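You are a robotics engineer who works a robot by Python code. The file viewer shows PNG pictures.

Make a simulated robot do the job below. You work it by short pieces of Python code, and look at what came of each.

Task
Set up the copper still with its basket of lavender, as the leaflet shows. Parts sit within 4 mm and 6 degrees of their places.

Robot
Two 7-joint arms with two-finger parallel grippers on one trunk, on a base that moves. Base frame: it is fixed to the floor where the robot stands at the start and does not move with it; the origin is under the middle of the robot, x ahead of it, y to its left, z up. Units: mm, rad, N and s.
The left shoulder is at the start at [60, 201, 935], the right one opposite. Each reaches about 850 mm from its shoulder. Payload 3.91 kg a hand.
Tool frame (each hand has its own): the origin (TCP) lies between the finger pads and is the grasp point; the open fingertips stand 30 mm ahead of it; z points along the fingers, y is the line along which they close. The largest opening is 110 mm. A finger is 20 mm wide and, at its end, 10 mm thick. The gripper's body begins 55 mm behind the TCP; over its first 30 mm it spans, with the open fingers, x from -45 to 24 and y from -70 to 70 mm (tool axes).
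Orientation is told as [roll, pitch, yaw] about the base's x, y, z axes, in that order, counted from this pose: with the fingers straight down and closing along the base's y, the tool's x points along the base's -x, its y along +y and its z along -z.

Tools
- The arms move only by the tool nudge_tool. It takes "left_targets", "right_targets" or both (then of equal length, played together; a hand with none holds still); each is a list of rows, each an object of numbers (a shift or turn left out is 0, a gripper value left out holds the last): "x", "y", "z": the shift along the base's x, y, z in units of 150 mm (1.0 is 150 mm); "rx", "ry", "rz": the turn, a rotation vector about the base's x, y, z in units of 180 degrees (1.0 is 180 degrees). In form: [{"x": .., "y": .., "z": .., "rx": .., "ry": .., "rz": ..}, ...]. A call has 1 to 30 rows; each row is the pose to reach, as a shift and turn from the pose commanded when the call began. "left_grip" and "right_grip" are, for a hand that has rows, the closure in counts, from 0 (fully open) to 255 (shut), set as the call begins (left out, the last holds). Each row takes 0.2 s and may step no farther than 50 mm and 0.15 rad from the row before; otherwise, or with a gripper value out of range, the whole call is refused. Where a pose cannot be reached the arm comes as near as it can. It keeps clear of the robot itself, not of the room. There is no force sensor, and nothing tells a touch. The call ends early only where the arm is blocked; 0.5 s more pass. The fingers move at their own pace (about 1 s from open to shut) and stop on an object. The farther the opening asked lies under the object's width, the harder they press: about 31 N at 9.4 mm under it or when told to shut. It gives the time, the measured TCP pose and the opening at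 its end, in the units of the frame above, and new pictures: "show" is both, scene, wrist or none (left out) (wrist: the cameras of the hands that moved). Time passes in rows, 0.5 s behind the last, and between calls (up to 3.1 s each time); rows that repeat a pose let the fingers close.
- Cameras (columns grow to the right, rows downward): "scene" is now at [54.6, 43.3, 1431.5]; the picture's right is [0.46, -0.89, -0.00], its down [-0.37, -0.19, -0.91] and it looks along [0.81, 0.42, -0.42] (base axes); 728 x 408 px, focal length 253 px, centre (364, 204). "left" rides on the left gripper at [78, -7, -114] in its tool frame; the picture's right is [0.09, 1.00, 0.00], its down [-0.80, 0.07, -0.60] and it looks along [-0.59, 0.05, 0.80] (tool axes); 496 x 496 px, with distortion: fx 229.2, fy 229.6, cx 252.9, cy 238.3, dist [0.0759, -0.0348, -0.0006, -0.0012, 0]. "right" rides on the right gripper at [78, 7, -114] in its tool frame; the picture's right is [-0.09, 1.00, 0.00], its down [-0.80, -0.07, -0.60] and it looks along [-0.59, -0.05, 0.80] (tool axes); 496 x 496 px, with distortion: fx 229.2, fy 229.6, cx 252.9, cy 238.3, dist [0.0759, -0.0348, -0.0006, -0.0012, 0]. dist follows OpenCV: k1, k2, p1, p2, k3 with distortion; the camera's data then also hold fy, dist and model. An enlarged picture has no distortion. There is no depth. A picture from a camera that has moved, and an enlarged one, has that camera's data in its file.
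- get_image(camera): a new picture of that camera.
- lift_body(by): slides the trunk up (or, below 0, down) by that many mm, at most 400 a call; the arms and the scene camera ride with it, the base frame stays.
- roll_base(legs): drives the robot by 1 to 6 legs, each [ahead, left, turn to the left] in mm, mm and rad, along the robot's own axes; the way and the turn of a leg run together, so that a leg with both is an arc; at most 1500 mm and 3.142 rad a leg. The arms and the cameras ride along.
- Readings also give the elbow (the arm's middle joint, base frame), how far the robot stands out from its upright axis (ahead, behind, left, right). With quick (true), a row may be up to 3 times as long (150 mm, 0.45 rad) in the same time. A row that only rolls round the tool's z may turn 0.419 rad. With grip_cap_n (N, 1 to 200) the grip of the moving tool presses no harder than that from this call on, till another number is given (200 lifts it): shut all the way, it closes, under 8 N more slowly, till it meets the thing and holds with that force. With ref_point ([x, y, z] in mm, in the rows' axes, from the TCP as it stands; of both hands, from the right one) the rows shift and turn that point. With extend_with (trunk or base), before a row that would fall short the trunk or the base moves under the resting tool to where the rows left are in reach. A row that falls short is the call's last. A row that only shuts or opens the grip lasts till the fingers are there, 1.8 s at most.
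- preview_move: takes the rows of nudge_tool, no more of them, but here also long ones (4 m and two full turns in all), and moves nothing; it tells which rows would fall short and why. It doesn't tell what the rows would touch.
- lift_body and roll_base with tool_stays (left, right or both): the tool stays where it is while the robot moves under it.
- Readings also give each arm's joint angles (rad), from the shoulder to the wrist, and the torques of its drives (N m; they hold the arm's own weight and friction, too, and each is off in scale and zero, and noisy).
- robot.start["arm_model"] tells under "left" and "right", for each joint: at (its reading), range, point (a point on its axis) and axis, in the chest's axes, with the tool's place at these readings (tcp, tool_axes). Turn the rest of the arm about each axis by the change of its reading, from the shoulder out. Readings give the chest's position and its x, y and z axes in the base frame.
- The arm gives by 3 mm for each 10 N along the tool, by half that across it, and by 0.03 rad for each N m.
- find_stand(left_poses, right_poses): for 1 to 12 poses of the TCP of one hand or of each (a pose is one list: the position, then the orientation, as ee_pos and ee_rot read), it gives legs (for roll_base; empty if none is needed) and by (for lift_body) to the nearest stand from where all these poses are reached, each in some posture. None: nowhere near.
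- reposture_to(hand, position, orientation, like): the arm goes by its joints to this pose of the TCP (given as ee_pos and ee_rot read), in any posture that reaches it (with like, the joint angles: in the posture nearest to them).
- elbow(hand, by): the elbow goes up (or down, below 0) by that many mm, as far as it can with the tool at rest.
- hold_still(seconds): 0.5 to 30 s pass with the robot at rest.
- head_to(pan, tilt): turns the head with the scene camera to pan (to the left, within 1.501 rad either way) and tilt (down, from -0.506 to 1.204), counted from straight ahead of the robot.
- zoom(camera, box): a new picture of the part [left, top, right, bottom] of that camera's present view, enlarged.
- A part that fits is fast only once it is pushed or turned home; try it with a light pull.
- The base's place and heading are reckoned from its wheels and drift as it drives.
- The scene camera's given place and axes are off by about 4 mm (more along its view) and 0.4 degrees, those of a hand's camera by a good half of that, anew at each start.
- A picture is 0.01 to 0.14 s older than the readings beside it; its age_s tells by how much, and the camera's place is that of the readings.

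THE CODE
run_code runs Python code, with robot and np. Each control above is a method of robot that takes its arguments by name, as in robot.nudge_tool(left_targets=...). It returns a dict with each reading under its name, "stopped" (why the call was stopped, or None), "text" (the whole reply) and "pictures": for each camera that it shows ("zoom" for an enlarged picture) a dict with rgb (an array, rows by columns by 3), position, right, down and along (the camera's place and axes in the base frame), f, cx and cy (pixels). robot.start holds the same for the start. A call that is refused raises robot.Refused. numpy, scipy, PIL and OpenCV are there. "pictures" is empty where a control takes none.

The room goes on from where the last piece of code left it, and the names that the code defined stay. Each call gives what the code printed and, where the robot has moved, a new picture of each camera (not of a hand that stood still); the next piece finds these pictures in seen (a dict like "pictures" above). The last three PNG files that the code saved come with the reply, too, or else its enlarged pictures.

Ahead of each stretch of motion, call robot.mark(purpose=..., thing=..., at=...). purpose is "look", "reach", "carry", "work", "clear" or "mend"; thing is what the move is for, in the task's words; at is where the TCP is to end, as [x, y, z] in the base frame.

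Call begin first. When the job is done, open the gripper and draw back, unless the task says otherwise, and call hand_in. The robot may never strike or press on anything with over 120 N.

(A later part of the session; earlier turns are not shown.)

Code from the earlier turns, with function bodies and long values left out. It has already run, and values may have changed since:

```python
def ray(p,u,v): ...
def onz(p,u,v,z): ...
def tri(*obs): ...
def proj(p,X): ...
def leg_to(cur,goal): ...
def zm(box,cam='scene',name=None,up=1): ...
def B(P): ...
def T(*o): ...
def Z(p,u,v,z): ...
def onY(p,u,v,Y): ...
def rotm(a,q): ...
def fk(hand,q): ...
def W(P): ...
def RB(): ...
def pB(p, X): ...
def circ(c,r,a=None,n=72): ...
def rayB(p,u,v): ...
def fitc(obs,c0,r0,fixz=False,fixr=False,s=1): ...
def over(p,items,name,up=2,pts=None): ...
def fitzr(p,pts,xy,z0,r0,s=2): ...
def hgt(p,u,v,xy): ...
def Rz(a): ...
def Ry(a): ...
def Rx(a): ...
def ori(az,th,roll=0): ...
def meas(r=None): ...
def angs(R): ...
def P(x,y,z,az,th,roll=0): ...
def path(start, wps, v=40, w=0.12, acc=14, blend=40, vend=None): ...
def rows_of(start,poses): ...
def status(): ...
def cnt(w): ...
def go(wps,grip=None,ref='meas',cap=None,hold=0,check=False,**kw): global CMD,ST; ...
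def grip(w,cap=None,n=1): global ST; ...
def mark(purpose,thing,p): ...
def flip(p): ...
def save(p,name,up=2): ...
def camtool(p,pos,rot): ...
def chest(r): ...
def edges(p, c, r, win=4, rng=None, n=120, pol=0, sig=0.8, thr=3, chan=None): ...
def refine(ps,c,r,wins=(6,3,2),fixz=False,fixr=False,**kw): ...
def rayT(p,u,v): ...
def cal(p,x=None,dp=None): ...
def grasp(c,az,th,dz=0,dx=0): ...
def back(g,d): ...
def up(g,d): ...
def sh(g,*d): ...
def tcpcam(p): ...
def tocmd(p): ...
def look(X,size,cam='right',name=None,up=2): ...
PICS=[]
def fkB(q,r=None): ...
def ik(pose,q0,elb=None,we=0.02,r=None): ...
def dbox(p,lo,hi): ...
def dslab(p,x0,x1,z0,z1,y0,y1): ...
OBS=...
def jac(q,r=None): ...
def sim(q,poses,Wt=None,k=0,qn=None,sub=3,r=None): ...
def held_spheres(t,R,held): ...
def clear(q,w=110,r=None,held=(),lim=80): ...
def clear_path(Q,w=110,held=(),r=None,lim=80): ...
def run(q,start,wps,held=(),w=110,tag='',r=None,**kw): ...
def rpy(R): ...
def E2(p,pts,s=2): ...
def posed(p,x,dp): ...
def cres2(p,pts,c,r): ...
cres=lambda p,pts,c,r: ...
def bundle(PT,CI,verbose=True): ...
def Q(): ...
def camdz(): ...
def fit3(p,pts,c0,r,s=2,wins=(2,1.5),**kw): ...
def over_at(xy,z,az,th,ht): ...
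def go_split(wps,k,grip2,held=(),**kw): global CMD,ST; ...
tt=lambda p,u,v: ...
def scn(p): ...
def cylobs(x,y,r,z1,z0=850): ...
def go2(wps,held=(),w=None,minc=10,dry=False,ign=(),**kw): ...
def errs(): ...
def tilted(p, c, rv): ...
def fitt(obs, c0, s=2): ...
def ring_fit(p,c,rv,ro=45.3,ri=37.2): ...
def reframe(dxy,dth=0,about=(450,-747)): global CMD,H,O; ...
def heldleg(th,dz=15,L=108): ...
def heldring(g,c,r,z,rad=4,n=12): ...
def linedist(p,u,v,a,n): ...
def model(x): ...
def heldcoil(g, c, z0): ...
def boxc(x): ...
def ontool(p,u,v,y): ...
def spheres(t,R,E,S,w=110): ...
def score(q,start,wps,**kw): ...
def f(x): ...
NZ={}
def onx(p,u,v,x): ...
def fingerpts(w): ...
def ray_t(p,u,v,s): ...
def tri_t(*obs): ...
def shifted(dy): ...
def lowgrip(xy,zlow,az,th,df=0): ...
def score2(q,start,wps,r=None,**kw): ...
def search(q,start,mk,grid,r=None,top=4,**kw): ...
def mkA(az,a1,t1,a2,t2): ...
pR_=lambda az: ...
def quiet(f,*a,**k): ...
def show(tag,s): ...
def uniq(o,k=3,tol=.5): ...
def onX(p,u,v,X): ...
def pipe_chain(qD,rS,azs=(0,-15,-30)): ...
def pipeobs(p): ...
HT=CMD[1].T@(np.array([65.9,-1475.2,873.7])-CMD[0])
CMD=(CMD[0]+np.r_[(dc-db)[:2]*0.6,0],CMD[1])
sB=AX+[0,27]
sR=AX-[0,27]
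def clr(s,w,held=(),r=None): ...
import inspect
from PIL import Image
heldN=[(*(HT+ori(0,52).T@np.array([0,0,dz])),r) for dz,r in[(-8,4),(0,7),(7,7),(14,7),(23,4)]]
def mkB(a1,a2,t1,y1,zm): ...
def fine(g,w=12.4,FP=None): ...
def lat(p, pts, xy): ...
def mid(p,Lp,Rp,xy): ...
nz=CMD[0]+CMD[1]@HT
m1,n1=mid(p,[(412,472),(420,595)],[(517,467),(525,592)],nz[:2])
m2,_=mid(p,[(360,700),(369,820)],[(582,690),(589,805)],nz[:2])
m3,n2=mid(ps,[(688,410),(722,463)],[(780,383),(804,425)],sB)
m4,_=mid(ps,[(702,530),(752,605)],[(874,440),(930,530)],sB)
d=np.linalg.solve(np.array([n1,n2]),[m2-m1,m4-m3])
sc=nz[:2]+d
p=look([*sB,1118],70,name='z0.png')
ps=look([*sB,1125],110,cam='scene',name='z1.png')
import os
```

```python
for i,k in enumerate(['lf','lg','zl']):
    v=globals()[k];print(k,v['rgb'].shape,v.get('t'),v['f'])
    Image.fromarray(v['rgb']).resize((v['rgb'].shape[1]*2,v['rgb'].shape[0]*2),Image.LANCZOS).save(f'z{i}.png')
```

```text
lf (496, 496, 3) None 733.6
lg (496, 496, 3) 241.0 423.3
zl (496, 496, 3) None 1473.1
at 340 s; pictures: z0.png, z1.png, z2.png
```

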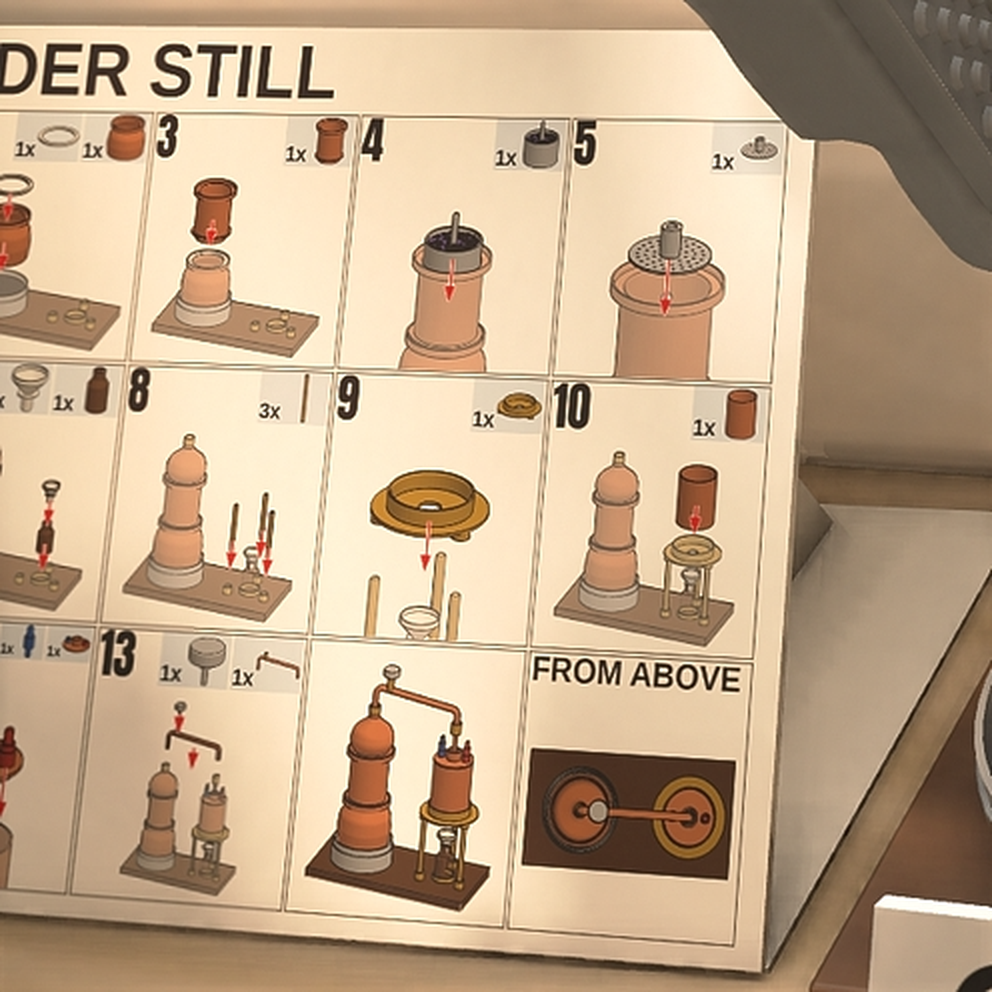

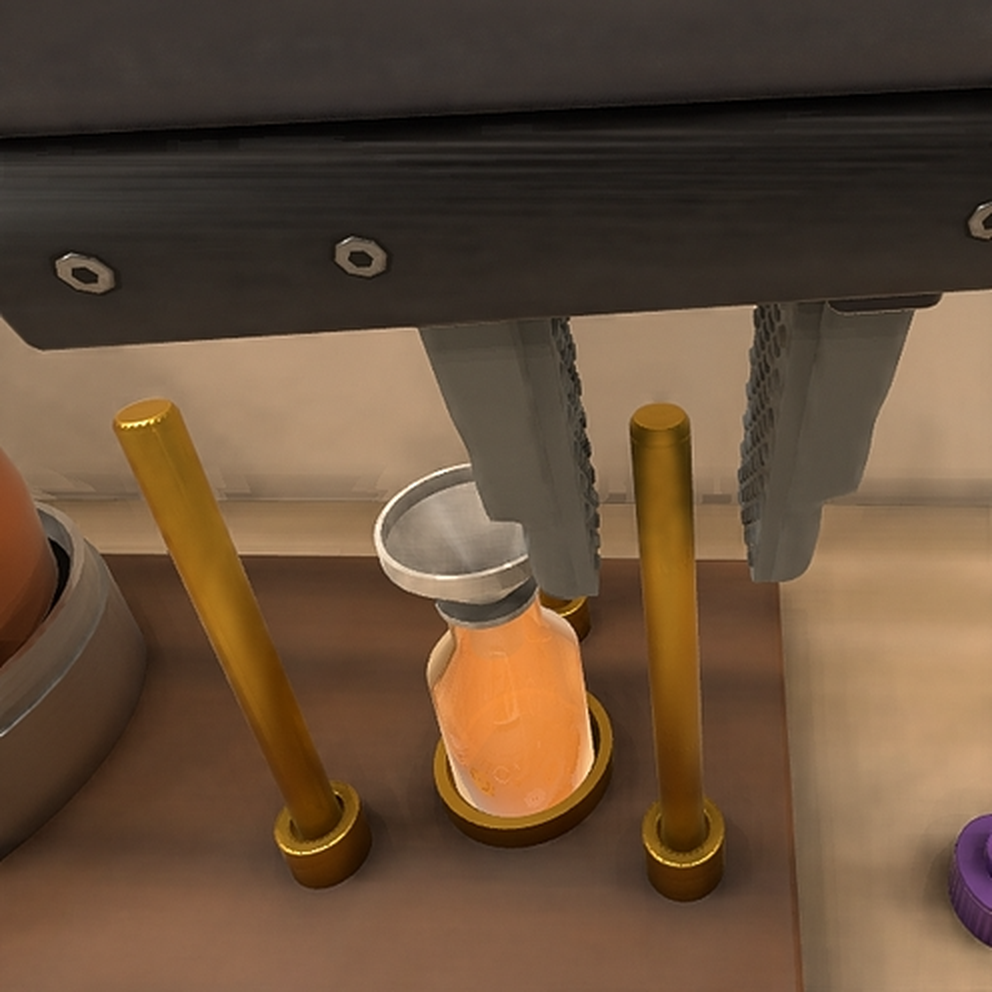

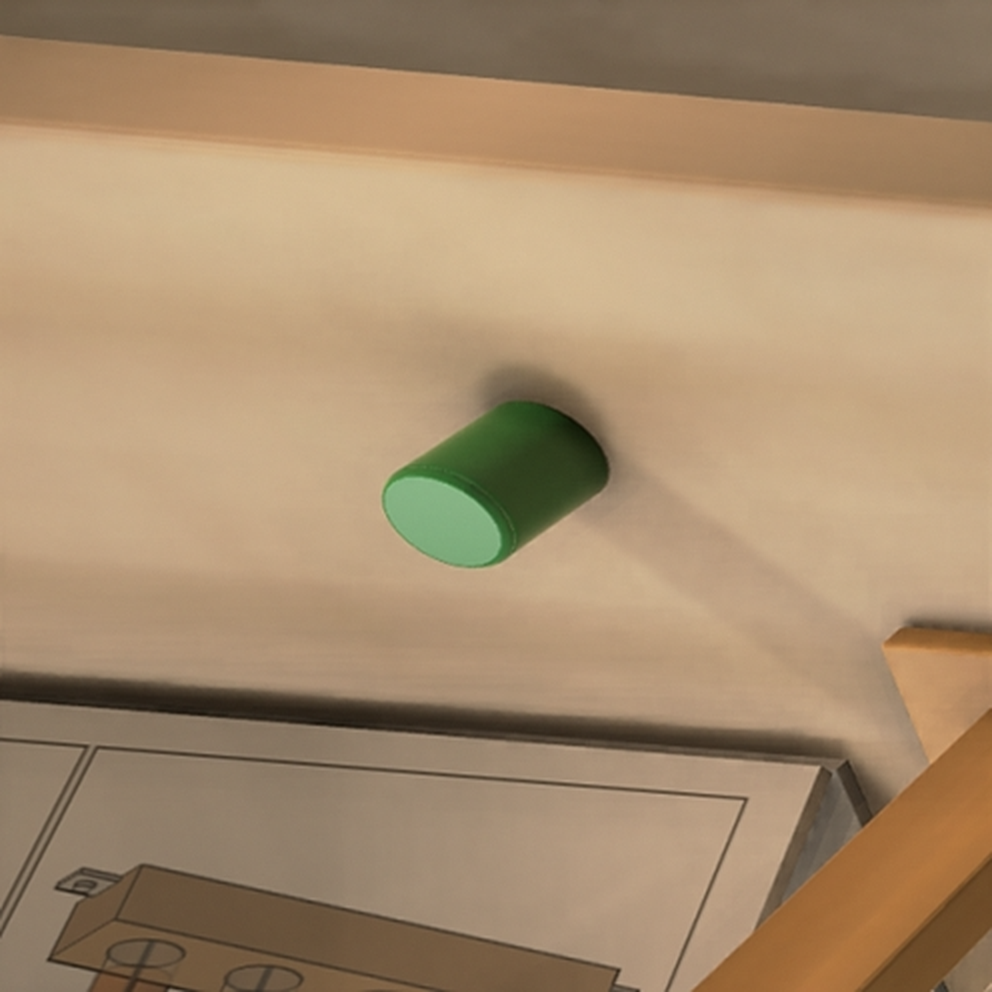

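```python
mark('work','blue nozzle',up(CMD,-3))
go([sh(CMD,0,-0.3,-3)],ref='cmd',v=4,acc=4,hold=1)
p=look([*sB,1118],70,name='z0.png');print(errs());camdz()
```

```text
t 340.6 tcp [ 442.02 -706.77 1141.1 ] az,tilt,roll [-55.1, 52.54, 0.28] err [-2.76  2.19  2.2 ] w 12.4 elbow [  50.41 -671.85 1251.2 ] q [-0.283, 1.3, -1.56, 0.684, 0.187, 1.368, 1.353] chest z 1135.2 stopped None
[-3.03  2.17  3.27]
cam-cmd [-2.54  1.94  3.93] meas-cmd [-2.76  2.19  2.2 ] fk-cmd [-3.8   2.39  3.68] tq [-7.29, -15.51, -2.67, -1.84, -0.23, 0.24, 0.06]
at 341 s; pictures: scene, z0.png
```

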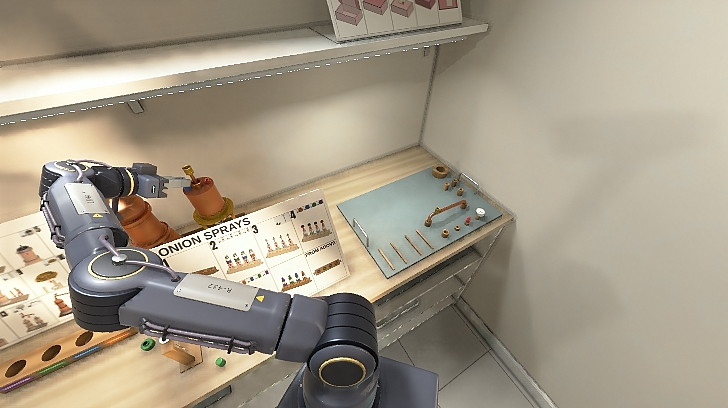

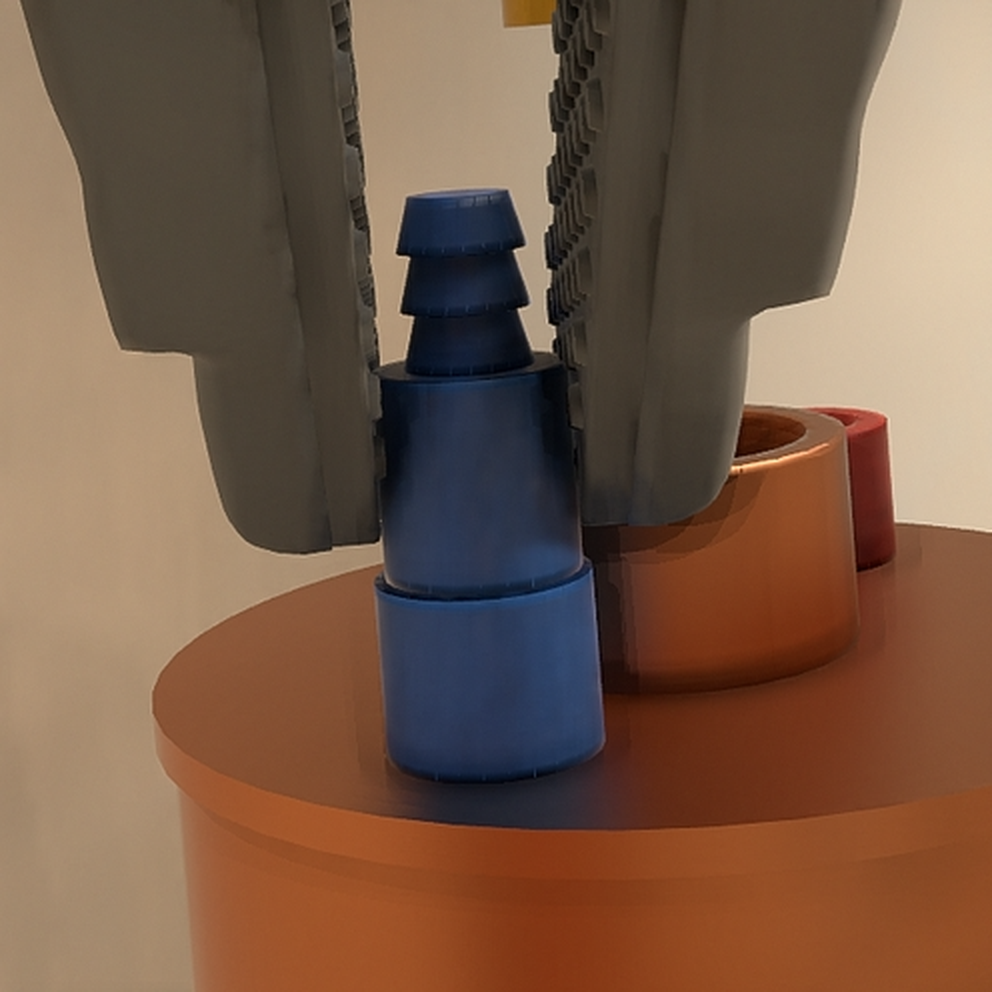

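```python
mark('clear','blue nozzle',back(CMD,40))
go([up(CMD,2.5)],ref='cmd',grip=22,hold=1)
p=look([*sB,1118],70,name='z0.png');print(errs())
print(NZ)
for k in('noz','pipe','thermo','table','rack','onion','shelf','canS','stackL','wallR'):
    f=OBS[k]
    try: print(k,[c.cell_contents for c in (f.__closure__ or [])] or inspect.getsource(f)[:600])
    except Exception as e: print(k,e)
```

```text
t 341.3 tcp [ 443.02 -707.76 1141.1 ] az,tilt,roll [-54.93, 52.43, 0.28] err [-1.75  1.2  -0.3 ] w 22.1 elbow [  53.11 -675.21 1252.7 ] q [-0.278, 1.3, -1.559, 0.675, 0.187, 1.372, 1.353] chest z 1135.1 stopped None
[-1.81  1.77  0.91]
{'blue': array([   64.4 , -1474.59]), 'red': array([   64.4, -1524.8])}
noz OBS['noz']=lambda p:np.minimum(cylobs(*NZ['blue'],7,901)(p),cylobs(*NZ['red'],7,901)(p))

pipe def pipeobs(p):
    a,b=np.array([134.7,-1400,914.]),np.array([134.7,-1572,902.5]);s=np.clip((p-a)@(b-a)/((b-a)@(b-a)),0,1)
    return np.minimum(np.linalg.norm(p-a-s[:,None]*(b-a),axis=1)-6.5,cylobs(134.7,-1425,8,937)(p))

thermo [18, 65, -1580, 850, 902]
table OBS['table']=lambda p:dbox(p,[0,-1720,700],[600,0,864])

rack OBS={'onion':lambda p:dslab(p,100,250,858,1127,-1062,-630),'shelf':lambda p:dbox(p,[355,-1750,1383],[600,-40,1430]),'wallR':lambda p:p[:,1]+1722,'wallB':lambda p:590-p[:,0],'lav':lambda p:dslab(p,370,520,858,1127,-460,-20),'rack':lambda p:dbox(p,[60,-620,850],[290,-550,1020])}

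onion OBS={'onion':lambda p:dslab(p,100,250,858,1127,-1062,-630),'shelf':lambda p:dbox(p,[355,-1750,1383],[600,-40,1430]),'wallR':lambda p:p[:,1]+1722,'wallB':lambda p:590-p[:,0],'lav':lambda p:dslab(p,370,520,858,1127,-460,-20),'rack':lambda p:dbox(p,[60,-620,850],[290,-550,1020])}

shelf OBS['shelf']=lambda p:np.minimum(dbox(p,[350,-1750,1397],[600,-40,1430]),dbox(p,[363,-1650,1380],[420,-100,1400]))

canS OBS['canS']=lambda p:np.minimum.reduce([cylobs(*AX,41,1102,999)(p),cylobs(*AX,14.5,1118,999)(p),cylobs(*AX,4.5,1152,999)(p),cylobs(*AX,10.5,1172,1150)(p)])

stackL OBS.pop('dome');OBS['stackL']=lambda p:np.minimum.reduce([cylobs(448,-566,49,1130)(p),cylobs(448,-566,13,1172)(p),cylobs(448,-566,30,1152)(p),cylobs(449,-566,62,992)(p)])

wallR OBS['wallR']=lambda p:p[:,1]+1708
at 341 s; pictures: scene, right, z0.png
```

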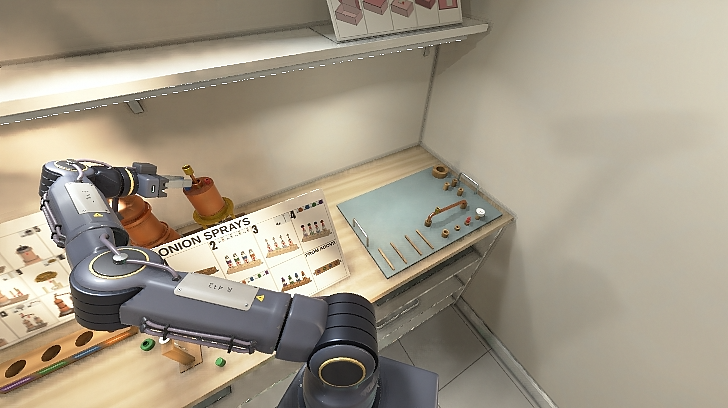

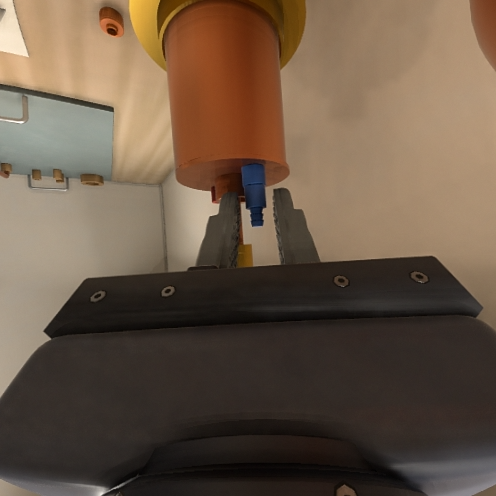

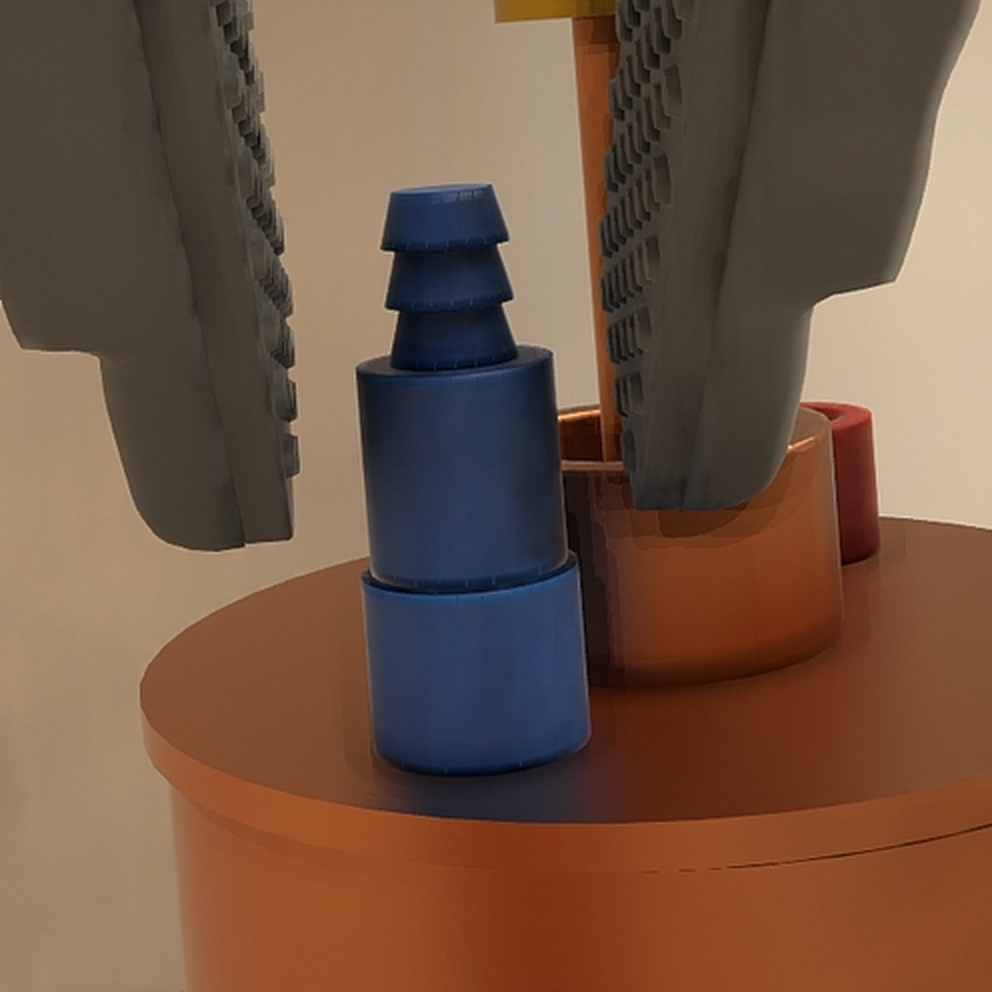

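```python
OBS['noz']=cylobs(*NZ['red'],7,901)
OBS['nozB']=cylobs(*sB,7.3,1140,1100)
OBS['hold']=lambda p:np.minimum(cylobs(64.4,-1474.6,9,875)(p),cylobs(64.4,-1424.6,11,890)(p))
st0=CMD
def mkR(azp,a1,t1,y1,a2):
    g=lowgrip(NZ['red'],876,azp,52)
    return [sh(back(st0,38),0,0,2),P(392,-712,1175,-57,53),P(385,-900,1180,a2,54),P(300,y1,1120,a1,t1),sh(back(g,110),0,0,25),back(g,28)]
o=search(Q(),CMD,mkR,[(-70,-85),(-70,-50),(30,45),(-1280,),(-65,)],top=0,v=44,blend=[10,30,90,90,40])
for s in o[:8]: show('',s);print('      ',clr(s,22))
```

```text
(-85, -70, 45, -1280, -65) [ 1.46  0.78 -0.67  1.63 -0.09 -0.31  0.8 ] lim 0.56 dq 0.21 n 28 tot 9.3 cost 9.3
       {'stackL': (19, 44, 0), 'canS': (5, 47, 0), 'nozB': (-4, 51, 0), 'onion': (15, 45, 14), 'pipe': (4, 43, 27), 'noz': (7, 47, 27), 'hold': (26, 51, 27), 'table': (29, 51, 27)}
 (-85, -70, 30, -1280, -65) [ 1.56  0.74 -0.52  1.63  0.11 -0.31  0.51] lim 0.56 dq 0.21 n 28 tot 10.1 cost 10.1
       {'stackL': (19, 44, 0), 'canS': (5, 47, 0), 'nozB': (-4, 51, 0), 'pipe': (4, 43, 27), 'noz': (7, 47, 27), 'hold': (26, 51, 27), 'table': (29, 51, 27)}
 (-85, -50, 45, -1280, -65) [ 1.48  0.77 -0.64  1.63 -0.05 -0.31  0.74] lim 0.56 dq 0.21 n 28 tot 10.2 cost 10.2
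       {'stackL': (19, 44, 0), 'canS': (5, 47, 0), 'nozB': (-4, 51, 0), 'onion': (11, 45, 13), 'pipe': (4, 43, 27), 'noz': (7, 47, 27), 'hold': (26, 51, 27), 'table': (29, 51, 27)}
 (-70, -70, 45, -1280, -65) [ 1.68  0.74 -0.5   1.66 -0.48 -0.53  0.85] lim 0.56 dq 0.31 n 28 tot 11.0 cost 11.2
       {'stackL': (19, 44, 0), 'canS': (5, 47, 0), 'nozB': (-4, 51, 0), 'onion': (13, 45, 14), 'noz': (7, 47, 27), 'hold': (23, 51, 27), 'pipe': (29, 43, 27), 'table': (29, 51, 27)}
 (-85, -50, 30, -1280, -65) [ 1.66  0.71 -0.37  1.63  0.27 -0.32  0.27] lim 0.56 dq 0.24 n 28 tot 11.3 cost 11.3
       {'stackL': (19, 44, 0), 'canS': (5, 47, 0), 'nozB': (-4, 51, 0), 'onion': (37, 45, 13), 'pipe': (4, 43, 27), 'noz': (7, 47, 27), 'hold': (26, 51, 27), 'table': (29, 51, 27)}
 (-70, -50, 45, -1280, -65) [ 1.8   0.7  -0.32  1.66 -0.41 -0.49  0.67] lim 0.45 dq 0.31 n 28 tot 11.8 cost 12.1
       {'stackL': (19, 44, 0), 'canS': (5, 47, 0), 'nozB': (-4, 51, 0), 'onion': (11, 45, 13), 'noz': (7, 47, 27), 'hold': (23, 51, 27), 'pipe': (29, 43, 27), 'table': (29, 51, 27)}
 (-70, -70, 30, -1280, -65) [ 2.1   0.68  0.09  1.66 -0.18 -0.43  0.23] lim 0.11 dq 0.56 n 28 tot 12.6 cost 25.9
       {'stackL': (19, 44, 0), 'canS': (5, 47, 0), 'nozB': (-4, 51, 0), 'noz': (7, 47, 27), 'hold': (23, 51, 27), 'pipe': (29, 43, 27), 'table': (29, 51, 27)}
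 (-70, -50, 30, -1280, -65) [ 2.15  0.69  0.17  1.66 -0.13 -0.42  0.14] lim 0.04 dq 0.66 n 28 tot 15.9 cost 34.6
       {'stackL': (19, 44, 0), 'canS': (5, 47, 0), 'nozB': (-4, 51, 0), 'onion': (37, 45, 13), 'noz': (7, 47, 27), 'hold': (23, 51, 27), 'pipe': (29, 43, 27), 'table': (29, 51, 27)}
at 341 s; pictures: none, as the robot has not moved
```

```python
o=search(Q(),CMD,mkR,[(-60,-68,-74),(-85,-70),(38,45),(-1280,),(-65,)],top=0,v=44,blend=[10,30,90,90,40])
best={}
for s in o:
    if s['pr'][0] not in best: best[s['pr'][0]]=s
for azp,s in best.items():
    show('',s);print('      ',clr(s,22))
    g=lowgrip(NZ['red'],876,azp,52)
    q1=run(s['q'],back(g,28),[g],w=22,tag='   grasp',v=15)
    for azq in(50,60,70):
        hv=over_at(sR,1128.5,azq,52,HT);dn=np.array([np.cos(np.radians(azq)),np.sin(np.radians(azq))])
        def mk(a1,t1,a2,y2): return [up(g,30),sh(back(g,70),0,0,70),P(290,-1260,1110,a1,t1),P(400,y2,1175,a2,52),sh(hv,*(-22*dn),9),hv]
        oo=search(q1,g,mk,[(-50,-20,10),(15,35),(20,azq),(-950,)],top=0,v=44,blend=[10,40,90,60,10])
        show('     az%d'%azq,oo[0]);print('           ',clr(oo[0],13,heldN))
```

```text
(-74, -85, 45, -1280, -65) [ 1.62  0.74 -0.54  1.66 -0.38 -0.47  0.84] lim 0.56 dq 0.3 n 28 tot 10.4 cost 10.4
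       {'stackL': (19, 44, 0), 'canS': (5, 47, 0), 'nozB': (-4, 51, 0), 'onion': (34, 45, 15), 'noz': (7, 47, 27), 'hold': (24, 51, 27), 'pipe': (22, 43, 27), 'table': (29, 51, 27)}
   grasp 3 q [ 1.66  0.82 -0.52  1.55 -0.4  -0.44  0.87] E [   67. -1165.  1269.] err 0.0 lim 0 0.59 dq 0.06 {'pipe': (13, 43, 1), 'thermo': (20, 47, 2), 'noz': (-3, 47, 1), 'table': (12, 51, 2), 'hold': (24, 51, 0), 'funnel': (35, 45, 2)}
     az50 (-50, 35, 20, -950) [ 0.93  0.41  0.46  1.41  0.3   0.52 -1.05] lim 0.58 dq 0.25 n 29 tot 9.2 cost 9.2
            {'pipe': (14, 43, 0), 'funnel': (39, 45, 0), 'thermo': (20, 47, 0), 'noz': (-7, 47, 0), 'table': (4, 55, 0), 'hold': (29, 52, 0), 'onion': (34, 45, 20), 'canS': (-2, 51, 28), 'nozB': (25, 51, 28)}
     az60 (10, 35, 60, -950) [ 0.79  0.45  0.21  1.29 -2.59 -0.75  1.79] lim 0.28 dq 0.21 n 30 tot 8.4 cost 11.2
            {'pipe': (14, 43, 0), 'funnel': (39, 45, 0), 'thermo': (20, 47, 0), 'noz': (-7, 47, 0), 'table': (5, 55, 0), 'hold': (29, 52, 0), 'shelf': (36, 21, 25), 'canS': (-1, 51, 29), 'nozB': (27, 51, 29)}
     az70 (10, 35, 70, -950) [ 0.81  0.52  0.21  1.15 -2.59 -0.96  1.69] lim 0.27 dq 0.21 n 31 tot 8.7 cost 13.5
            {'pipe': (14, 43, 0), 'funnel': (39, 45, 0), 'thermo': (20, 47, 0), 'noz': (-7, 47, 0), 'table': (5, 55, 0), 'hold': (29, 52, 0), 'shelf': (30, 21, 25), 'canS': (1, 51, 30), 'nozB': (29, 51, 30)}
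 (-68, -70, 45, -1280, -65) [ 1.71  0.74 -0.48  1.66 -0.53 -0.55  0.85] lim 0.54 dq 0.32 n 28 tot 11.2 cost 11.7
       {'stackL': (19, 44, 0), 'canS': (5, 47, 0), 'nozB': (-4, 51, 0), 'onion': (13, 45, 14), 'noz': (7, 47, 27), 'hold': (23, 51, 27), 'pipe': (33, 43, 27), 'table': (29, 51, 27)}
   grasp 3 q [ 1.74  0.81 -0.45  1.55 -0.54 -0.52  0.88] E [   52. -1176.  1272.] err 0.0 lim 0 0.51 dq 0.06 {'pipe': (21, 43, 2), 'thermo': (19, 47, 2), 'noz': (-3, 47, 1), 'table': (12, 51, 2), 'hold': (22, 51, 0), 'funnel': (35, 43, 2)}
     az50 (10, 35, 50, -950) [ 0.72  0.39  0.16  1.41 -2.6  -0.55  1.93] lim 0.27 dq 0.18 n 29 tot 7.7 cost 8.8
            {'pipe': (22, 43, 0), 'thermo': (19, 47, 0), 'noz': (-7, 47, 0), 'table': (5, 55, 0), 'hold': (28, 52, 0), 'canS': (-2, 51, 28), 'nozB': (25, 51, 28)}
     az60 (10, 35, 60, -950) [ 0.76  0.44  0.17  1.29 -2.56 -0.76  1.78] lim 0.3 dq 0.18 n 29 tot 7.8 cost 7.8
            {'pipe': (22, 43, 0), 'thermo': (19, 47, 0), 'noz': (-7, 47, 0), 'table': (5, 55, 0), 'hold': (28, 52, 0), 'shelf': (36, 21, 24), 'canS': (-1, 51, 28), 'nozB': (27, 51, 28)}
     az70 (10, 35, 70, -950) [ 0.78  0.52  0.17  1.15 -2.56 -0.96  1.67] lim 0.3 dq 0.18 n 31 tot 8.0 cost 12.0
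            {'pipe': (22, 43, 0), 'thermo': (19, 47, 0), 'noz': (-7, 47, 0), 'table': (4, 55, 0), 'hold': (28, 52, 0), 'shelf': (30, 21, 25), 'canS': (1, 51, 30), 'nozB': (29, 51, 30)}
 (-60, -85, 45, -1280, -65) [ 1.82  0.74 -0.41  1.63 -0.72 -0.65  0.86] lim 0.43 dq 0.43 n 28 tot 11.9 cost 15.7
       {'stackL': (19, 44, 0), 'canS': (5, 47, 0), 'nozB': (-4, 51, 0), 'onion': (35, 45, 14), 'noz': (7, 47, 27), 'hold': (22, 51, 27), 'table': (29, 47, 27), 'thermo': (38, 47, 27)}
   grasp 3 q [ 1.83  0.81 -0.39  1.53 -0.72 -0.62  0.89] E [   33. -1189.  1273.] err 0.0 lim 0 0.42 dq 0.05 {'pipe': (34, 43, 2), 'thermo': (16, 47, 2), 'noz': (-3, 51, 1), 'table': (12, 47, 2), 'hold': (21, 51, 0), 'funnel': (33, 43, 2)}
     az50 (10, 35, 50, -950) [ 0.7   0.38  0.13  1.41 -2.57 -0.56  1.91] lim 0.29 dq 0.16 n 28 tot 7.2 cost 7.6
            {'pipe': (34, 43, 0), 'funnel': (40, 43, 0), 'thermo': (17, 47, 0), 'noz': (-7, 51, 0), 'table': (5, 55, 0), 'hold': (27, 52, 0), 'canS': (-2, 51, 27), 'nozB': (25, 51, 27)}
     az60 (10, 35, 60, -950) [ 0.74  0.44  0.14  1.29 -2.54 -0.76  1.76] lim 0.33 dq 0.16 n 28 tot 7.2 cost 7.2
            {'pipe': (34, 43, 0), 'funnel': (40, 43, 0), 'thermo': (17, 47, 0), 'noz': (-7, 51, 0), 'table': (5, 55, 0), 'hold': (28, 52, 0), 'shelf': (36, 21, 23), 'canS': (-1, 51, 27), 'nozB': (27, 51, 27)}
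     az70 (10, 35, 70, -950) [ 0.76  0.52  0.13  1.15 -2.54 -0.97  1.66] lim 0.33 dq 0.17 n 29 tot 7.5 cost 7.5
            {'pipe': (34, 43, 0), 'funnel': (40, 43, 0), 'thermo': (17, 47, 0), 'noz': (-7, 51, 0), 'table': (5, 55, 0), 'hold': (28, 52, 0), 'shelf': (30, 21, 23), 'canS': (1, 51, 28), 'nozB': (29, 51, 28)}
at 341 s; pictures: none, as the robot has not moved
```

```python
gR=lowgrip(NZ['red'],876,-70,52)
wps=mkR(-70,-84,43,-1280,-65)
go2(wps,v=44,blend=[10,30,90,90,40],vend=8,ign=('canS','nozB','noz'),dry=True)
pp=path(CMD,wps,v=44,blend=[10,30,90,90,40],vend=8)
F22=fingerpts(22)
for g in pp[:8]: print(g[0].round(),fine(g,FP=F22),round(OBS['nozB'](F22@g[1].T+g[0]).min(),1))
```

```text
plan 29 q [ 1.7   0.73 -0.48  1.66 -0.48 -0.52  0.83] lim 0 0.56 dq 0.34 {'stackL': (19, 44, 0), 'canS': (14, 51, 3), 'nozB': (5, 51, 1), 'onion': (36, 45, 14), 'noz': (38, 51, 25), 'pipe': (29, 43, 28), 'hold': (23, 51, 28), 'table': (29, 51, 28)}
[ 442. -705. 1146.] [10.7, 9.1, 12.6] 3.3
[ 433. -692. 1159.] [31.4, 24.9, 19.0] 9.4
[ 407. -700. 1172.] [44.5, 34.0, 26.1] 19.4
[ 391. -739. 1176.] [39.3, 28.5, 18.8] 35.6
[ 389. -783. 1177.] [52.0, 42.3, 34.7] 60.6
[ 388. -826. 1178.] [78.9, 71.2, 59.3] 92.1
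[ 384. -869. 1177.] [110.3, 101.2, 87.5] 122.7
[ 379. -913. 1175.] [140.4, 133.3, 121.6] 156.9
at 341 s; pictures: none, as the robot has not moved
```

```python
wps[0]=sh(back(st0,44),0,0,1);wps[1]=P(392,-708,1177,-57,53)
mark('reach','red nozzle',gR)
go2(wps,v=44,acc=12,blend=[10,25,90,90,40],vend=9,ign=('canS','nozB','noz'),minc=4)
p=look([*NZ['red'],886],80,name='z0.png');print(errs())
ps=look([*NZ['red'],895],160,cam='scene',name='z1.png')
```

```text
plan 29 q [ 1.7   0.73 -0.48  1.66 -0.48 -0.52  0.83] lim 0 0.56 dq 0.33 {'stackL': (19, 44, 0), 'canS': (14, 47, 1), 'nozB': (2, 51, 1), 'shelf': (40, 21, 2), 'onion': (34, 45, 15), 'hold': (23, 51, 28), 'pipe': (29, 43, 28), 'table': (29, 51, 28)}
Traceback (most recent call last):
  File "code245", line 3, in <module>
    go2(wps,v=44,acc=12,blend=[10,25,90,90,40],vend=9,ign=('canS','nozB','noz'),minc=4)
    ~~~^^^^^^^^^^^^^^^^^^^^^^^^^^^^^^^^^^^^^^^^^^^^^^^^^^^^^^^^^^^^^^^^^^^^^^^^^^^^^^^^
  File "code76", line 14, in go2
    assert all(v[0]>=minc for v in cl.values()),'too close'
           ~~~^^^^^^^^^^^^^^^^^^^^^^^^^^^^^^^^^
AssertionError: too close
at 341 s; pictures: none, as the robot has not moved
```

```python
pp=path(CMD,wps,v=44,acc=12,blend=[10,25,90,90,40],vend=9)
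fc=[round(OBS['nozB'](F22@g[1].T+g[0]).min(),1) for g in pp[:5]];print(fc);assert min(fc)>3
go2(wps,v=44,acc=12,blend=[10,25,90,90,40],vend=9,ign=('canS','nozB','noz'),minc=1)
p=look([*NZ['red'],886],80,name='z0.png');print(errs())
ps=look([*NZ['red'],895],160,cam='scene',name='z1.png')
```

```text
[np.float64(3.3), np.float64(6.5), np.float64(23.3), np.float64(29.3), np.float64(49.2)]
plan 29 q [ 1.7   0.73 -0.48  1.66 -0.48 -0.52  0.83] lim 0 0.56 dq 0.33 {'stackL': (19, 44, 0), 'canS': (14, 47, 1), 'nozB': (2, 51, 1), 'shelf': (40, 21, 2), 'onion': (34, 45, 15), 'hold': (23, 51, 28), 'pipe': (29, 43, 28), 'table': (29, 51, 28)}
t 348.2 tcp [   49.6  -1487.87   920.2 ] az,tilt,roll [-70.13, 52.31, 0.18] err [-2.51  3.17  1.66] w 22.1 elbow [   62.26 -1156.38  1289.3 ] q [1.639, 0.745, -0.562, 1.681, -0.483, -0.56, 0.885] chest z 1136.1 stopped None
[-2.63  2.44  2.25]
at 348 s; pictures: scene, right, z0.png, z1.png
```

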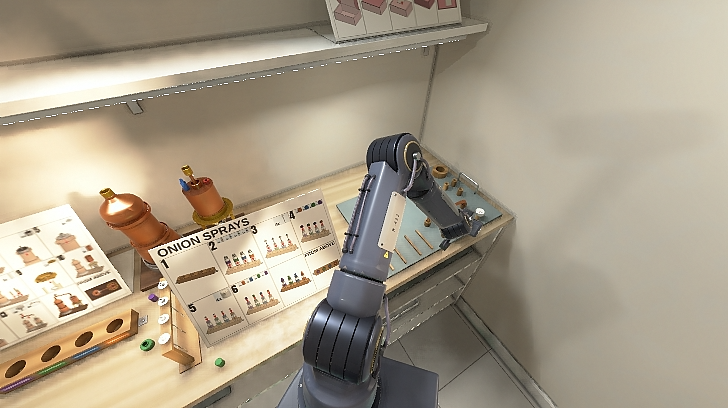

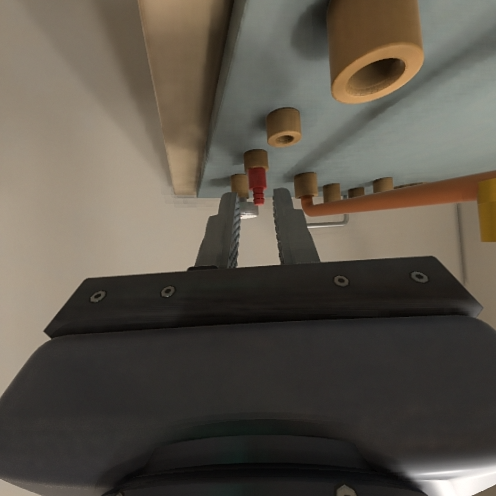

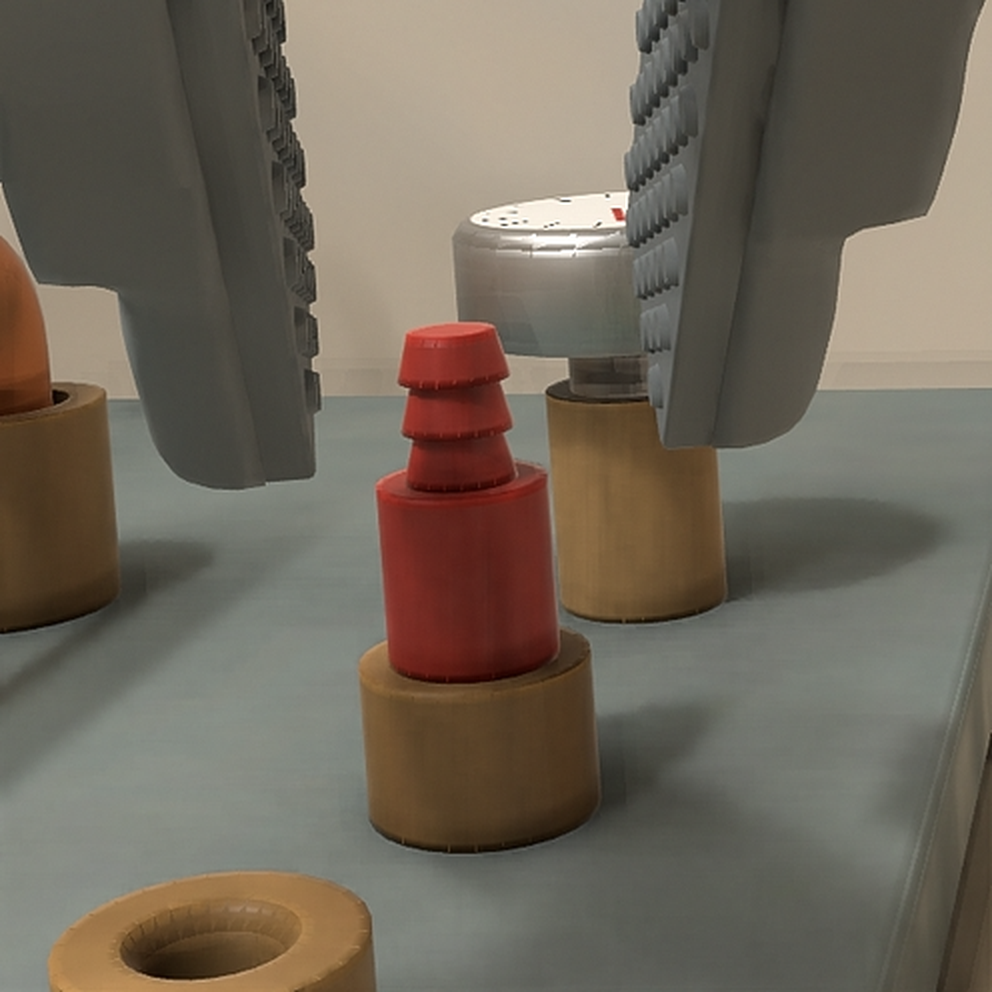

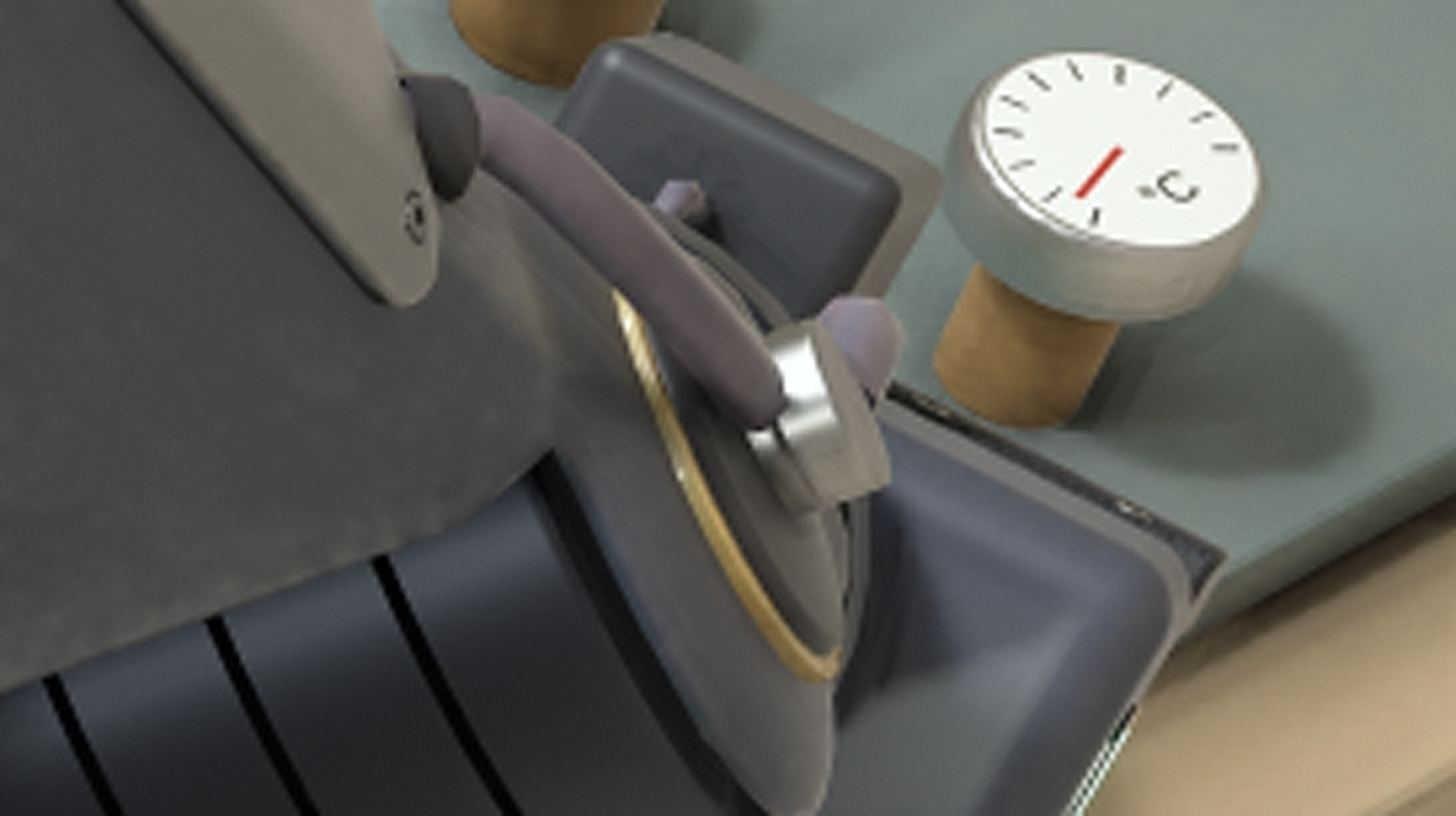

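```python
xy=NZ['red']
m,n1=mid(p,[(378,500),(390,660)],[(550,490),(559,645)],xy)
m_,_=mid(p,[(361,690),(370,815)],[(592,665),(601,795)],xy)
print('body bottom front',hgt(p,475/2,682/2,xy-6.7*np.array([.342,-.94])),'holder bottom front',hgt(p,485/2,852/2,xy-9.1*np.array([.342,-.94])),'top',hgt(p,451/2,330/2,xy))
pb_=[x for x in PICS if x['cam']=='right' and abs(x['t']-337.3)<.1][0]
print(fit3(p,[(371,822),(420,846),(485,852),(550,839),(598,805)],[*xy,863],9.1,wins=None))
print(Z(p,485/2,852/2,863.5-errs()[2])+9.1*np.array([.342,-.94,0]))
print('lateral',m*n1)
```

```text
L [[8.29, 886.29], [8.27, 873.91]] R [[-4.94, 885.96], [-4.78, 873.95]] dia 13.14 mid [1.68 1.74]
  L [[10.65, 871.87], [10.66, 862.19]] R [[-7.21, 872.25], [-7.19, 862.14]] dia 17.85 mid [1.72 1.74]
body bottom front [   64.01 -1517.85   873.76] holder bottom front [   63.39 -1515.52   862.04] top [   66.07 -1524.23   898.83]
(array([   67.54, -1528.42,   860.32]), 0.07)
[   67.14 -1525.93   861.25]
lateral [1.62 0.55]
at 348 s; pictures: none, as the robot has not moved
```

```python
gR=lowgrip((66.8,-1526.7),875.4,-70,52)
go([gR],ref='cmd',v=14,acc=10,vend=6)
p=look([66.8,-1526.7,886],70,name='z0.png');print(errs())
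```

```text
t 349.4 tcp [   60.42 -1512.34   901.3 ] az,tilt,roll [-70.13, 52.31, 0.18] err [-1.64  1.34  0.6 ] w 22.1 elbow [   67.22 -1171.21  1268.5 ] q [1.672, 0.822, -0.532, 1.557, -0.492, -0.517, 0.918] chest z 1136.1 stopped None
[-1.96  1.38  0.94]
at 349 s; pictures: scene, right, z0.png
```

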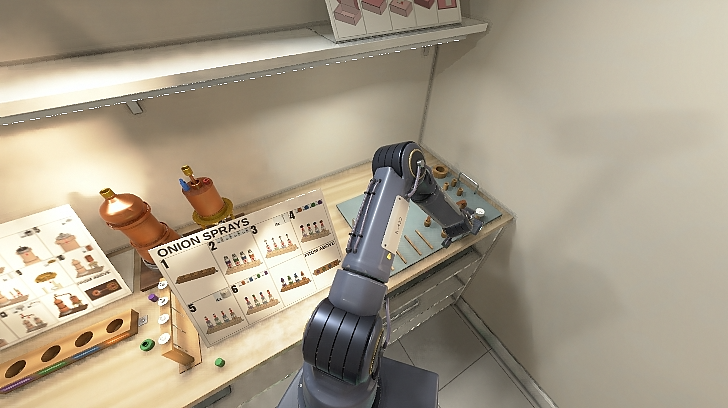

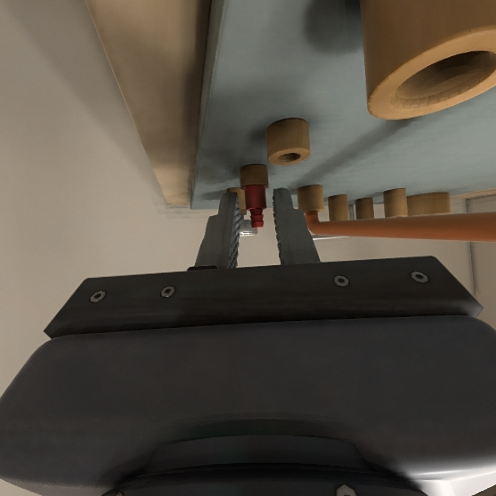

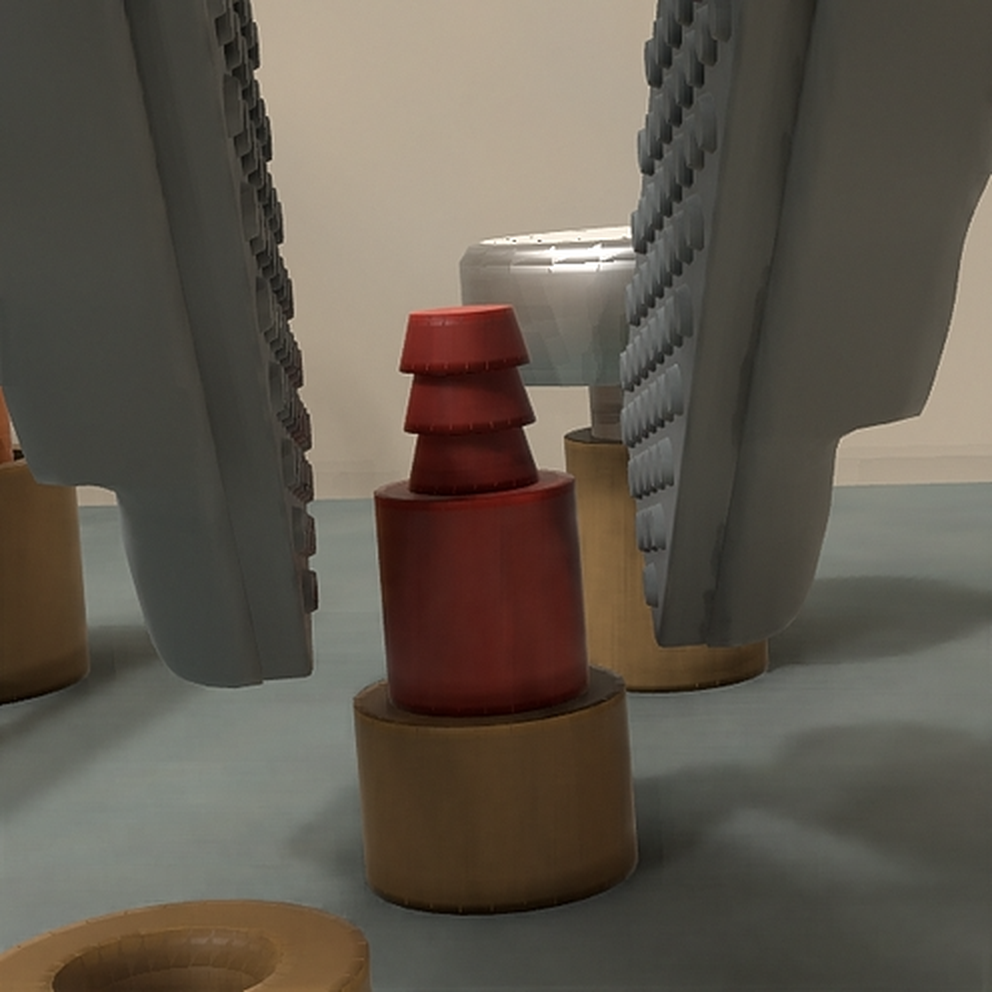

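```python
grip(0,cap=15)
p=look([66.8,-1526.7,886],70,name='z0.png');print(errs())
```

```text
t 350.6 tcp [   59.94 -1512.1    901.7 ] az,tilt,roll [-70.14, 52.08, 0.04] err [-2.12  1.58  1.  ] w 12.6 elbow [   66.69 -1170.61  1267.  ] q [1.674, 0.82, -0.531, 1.557, -0.496, -0.513, 0.92] chest z 1136.1 stopped None
[-2.61  1.14  1.64]
at 351 s; pictures: scene, right, z0.png
```

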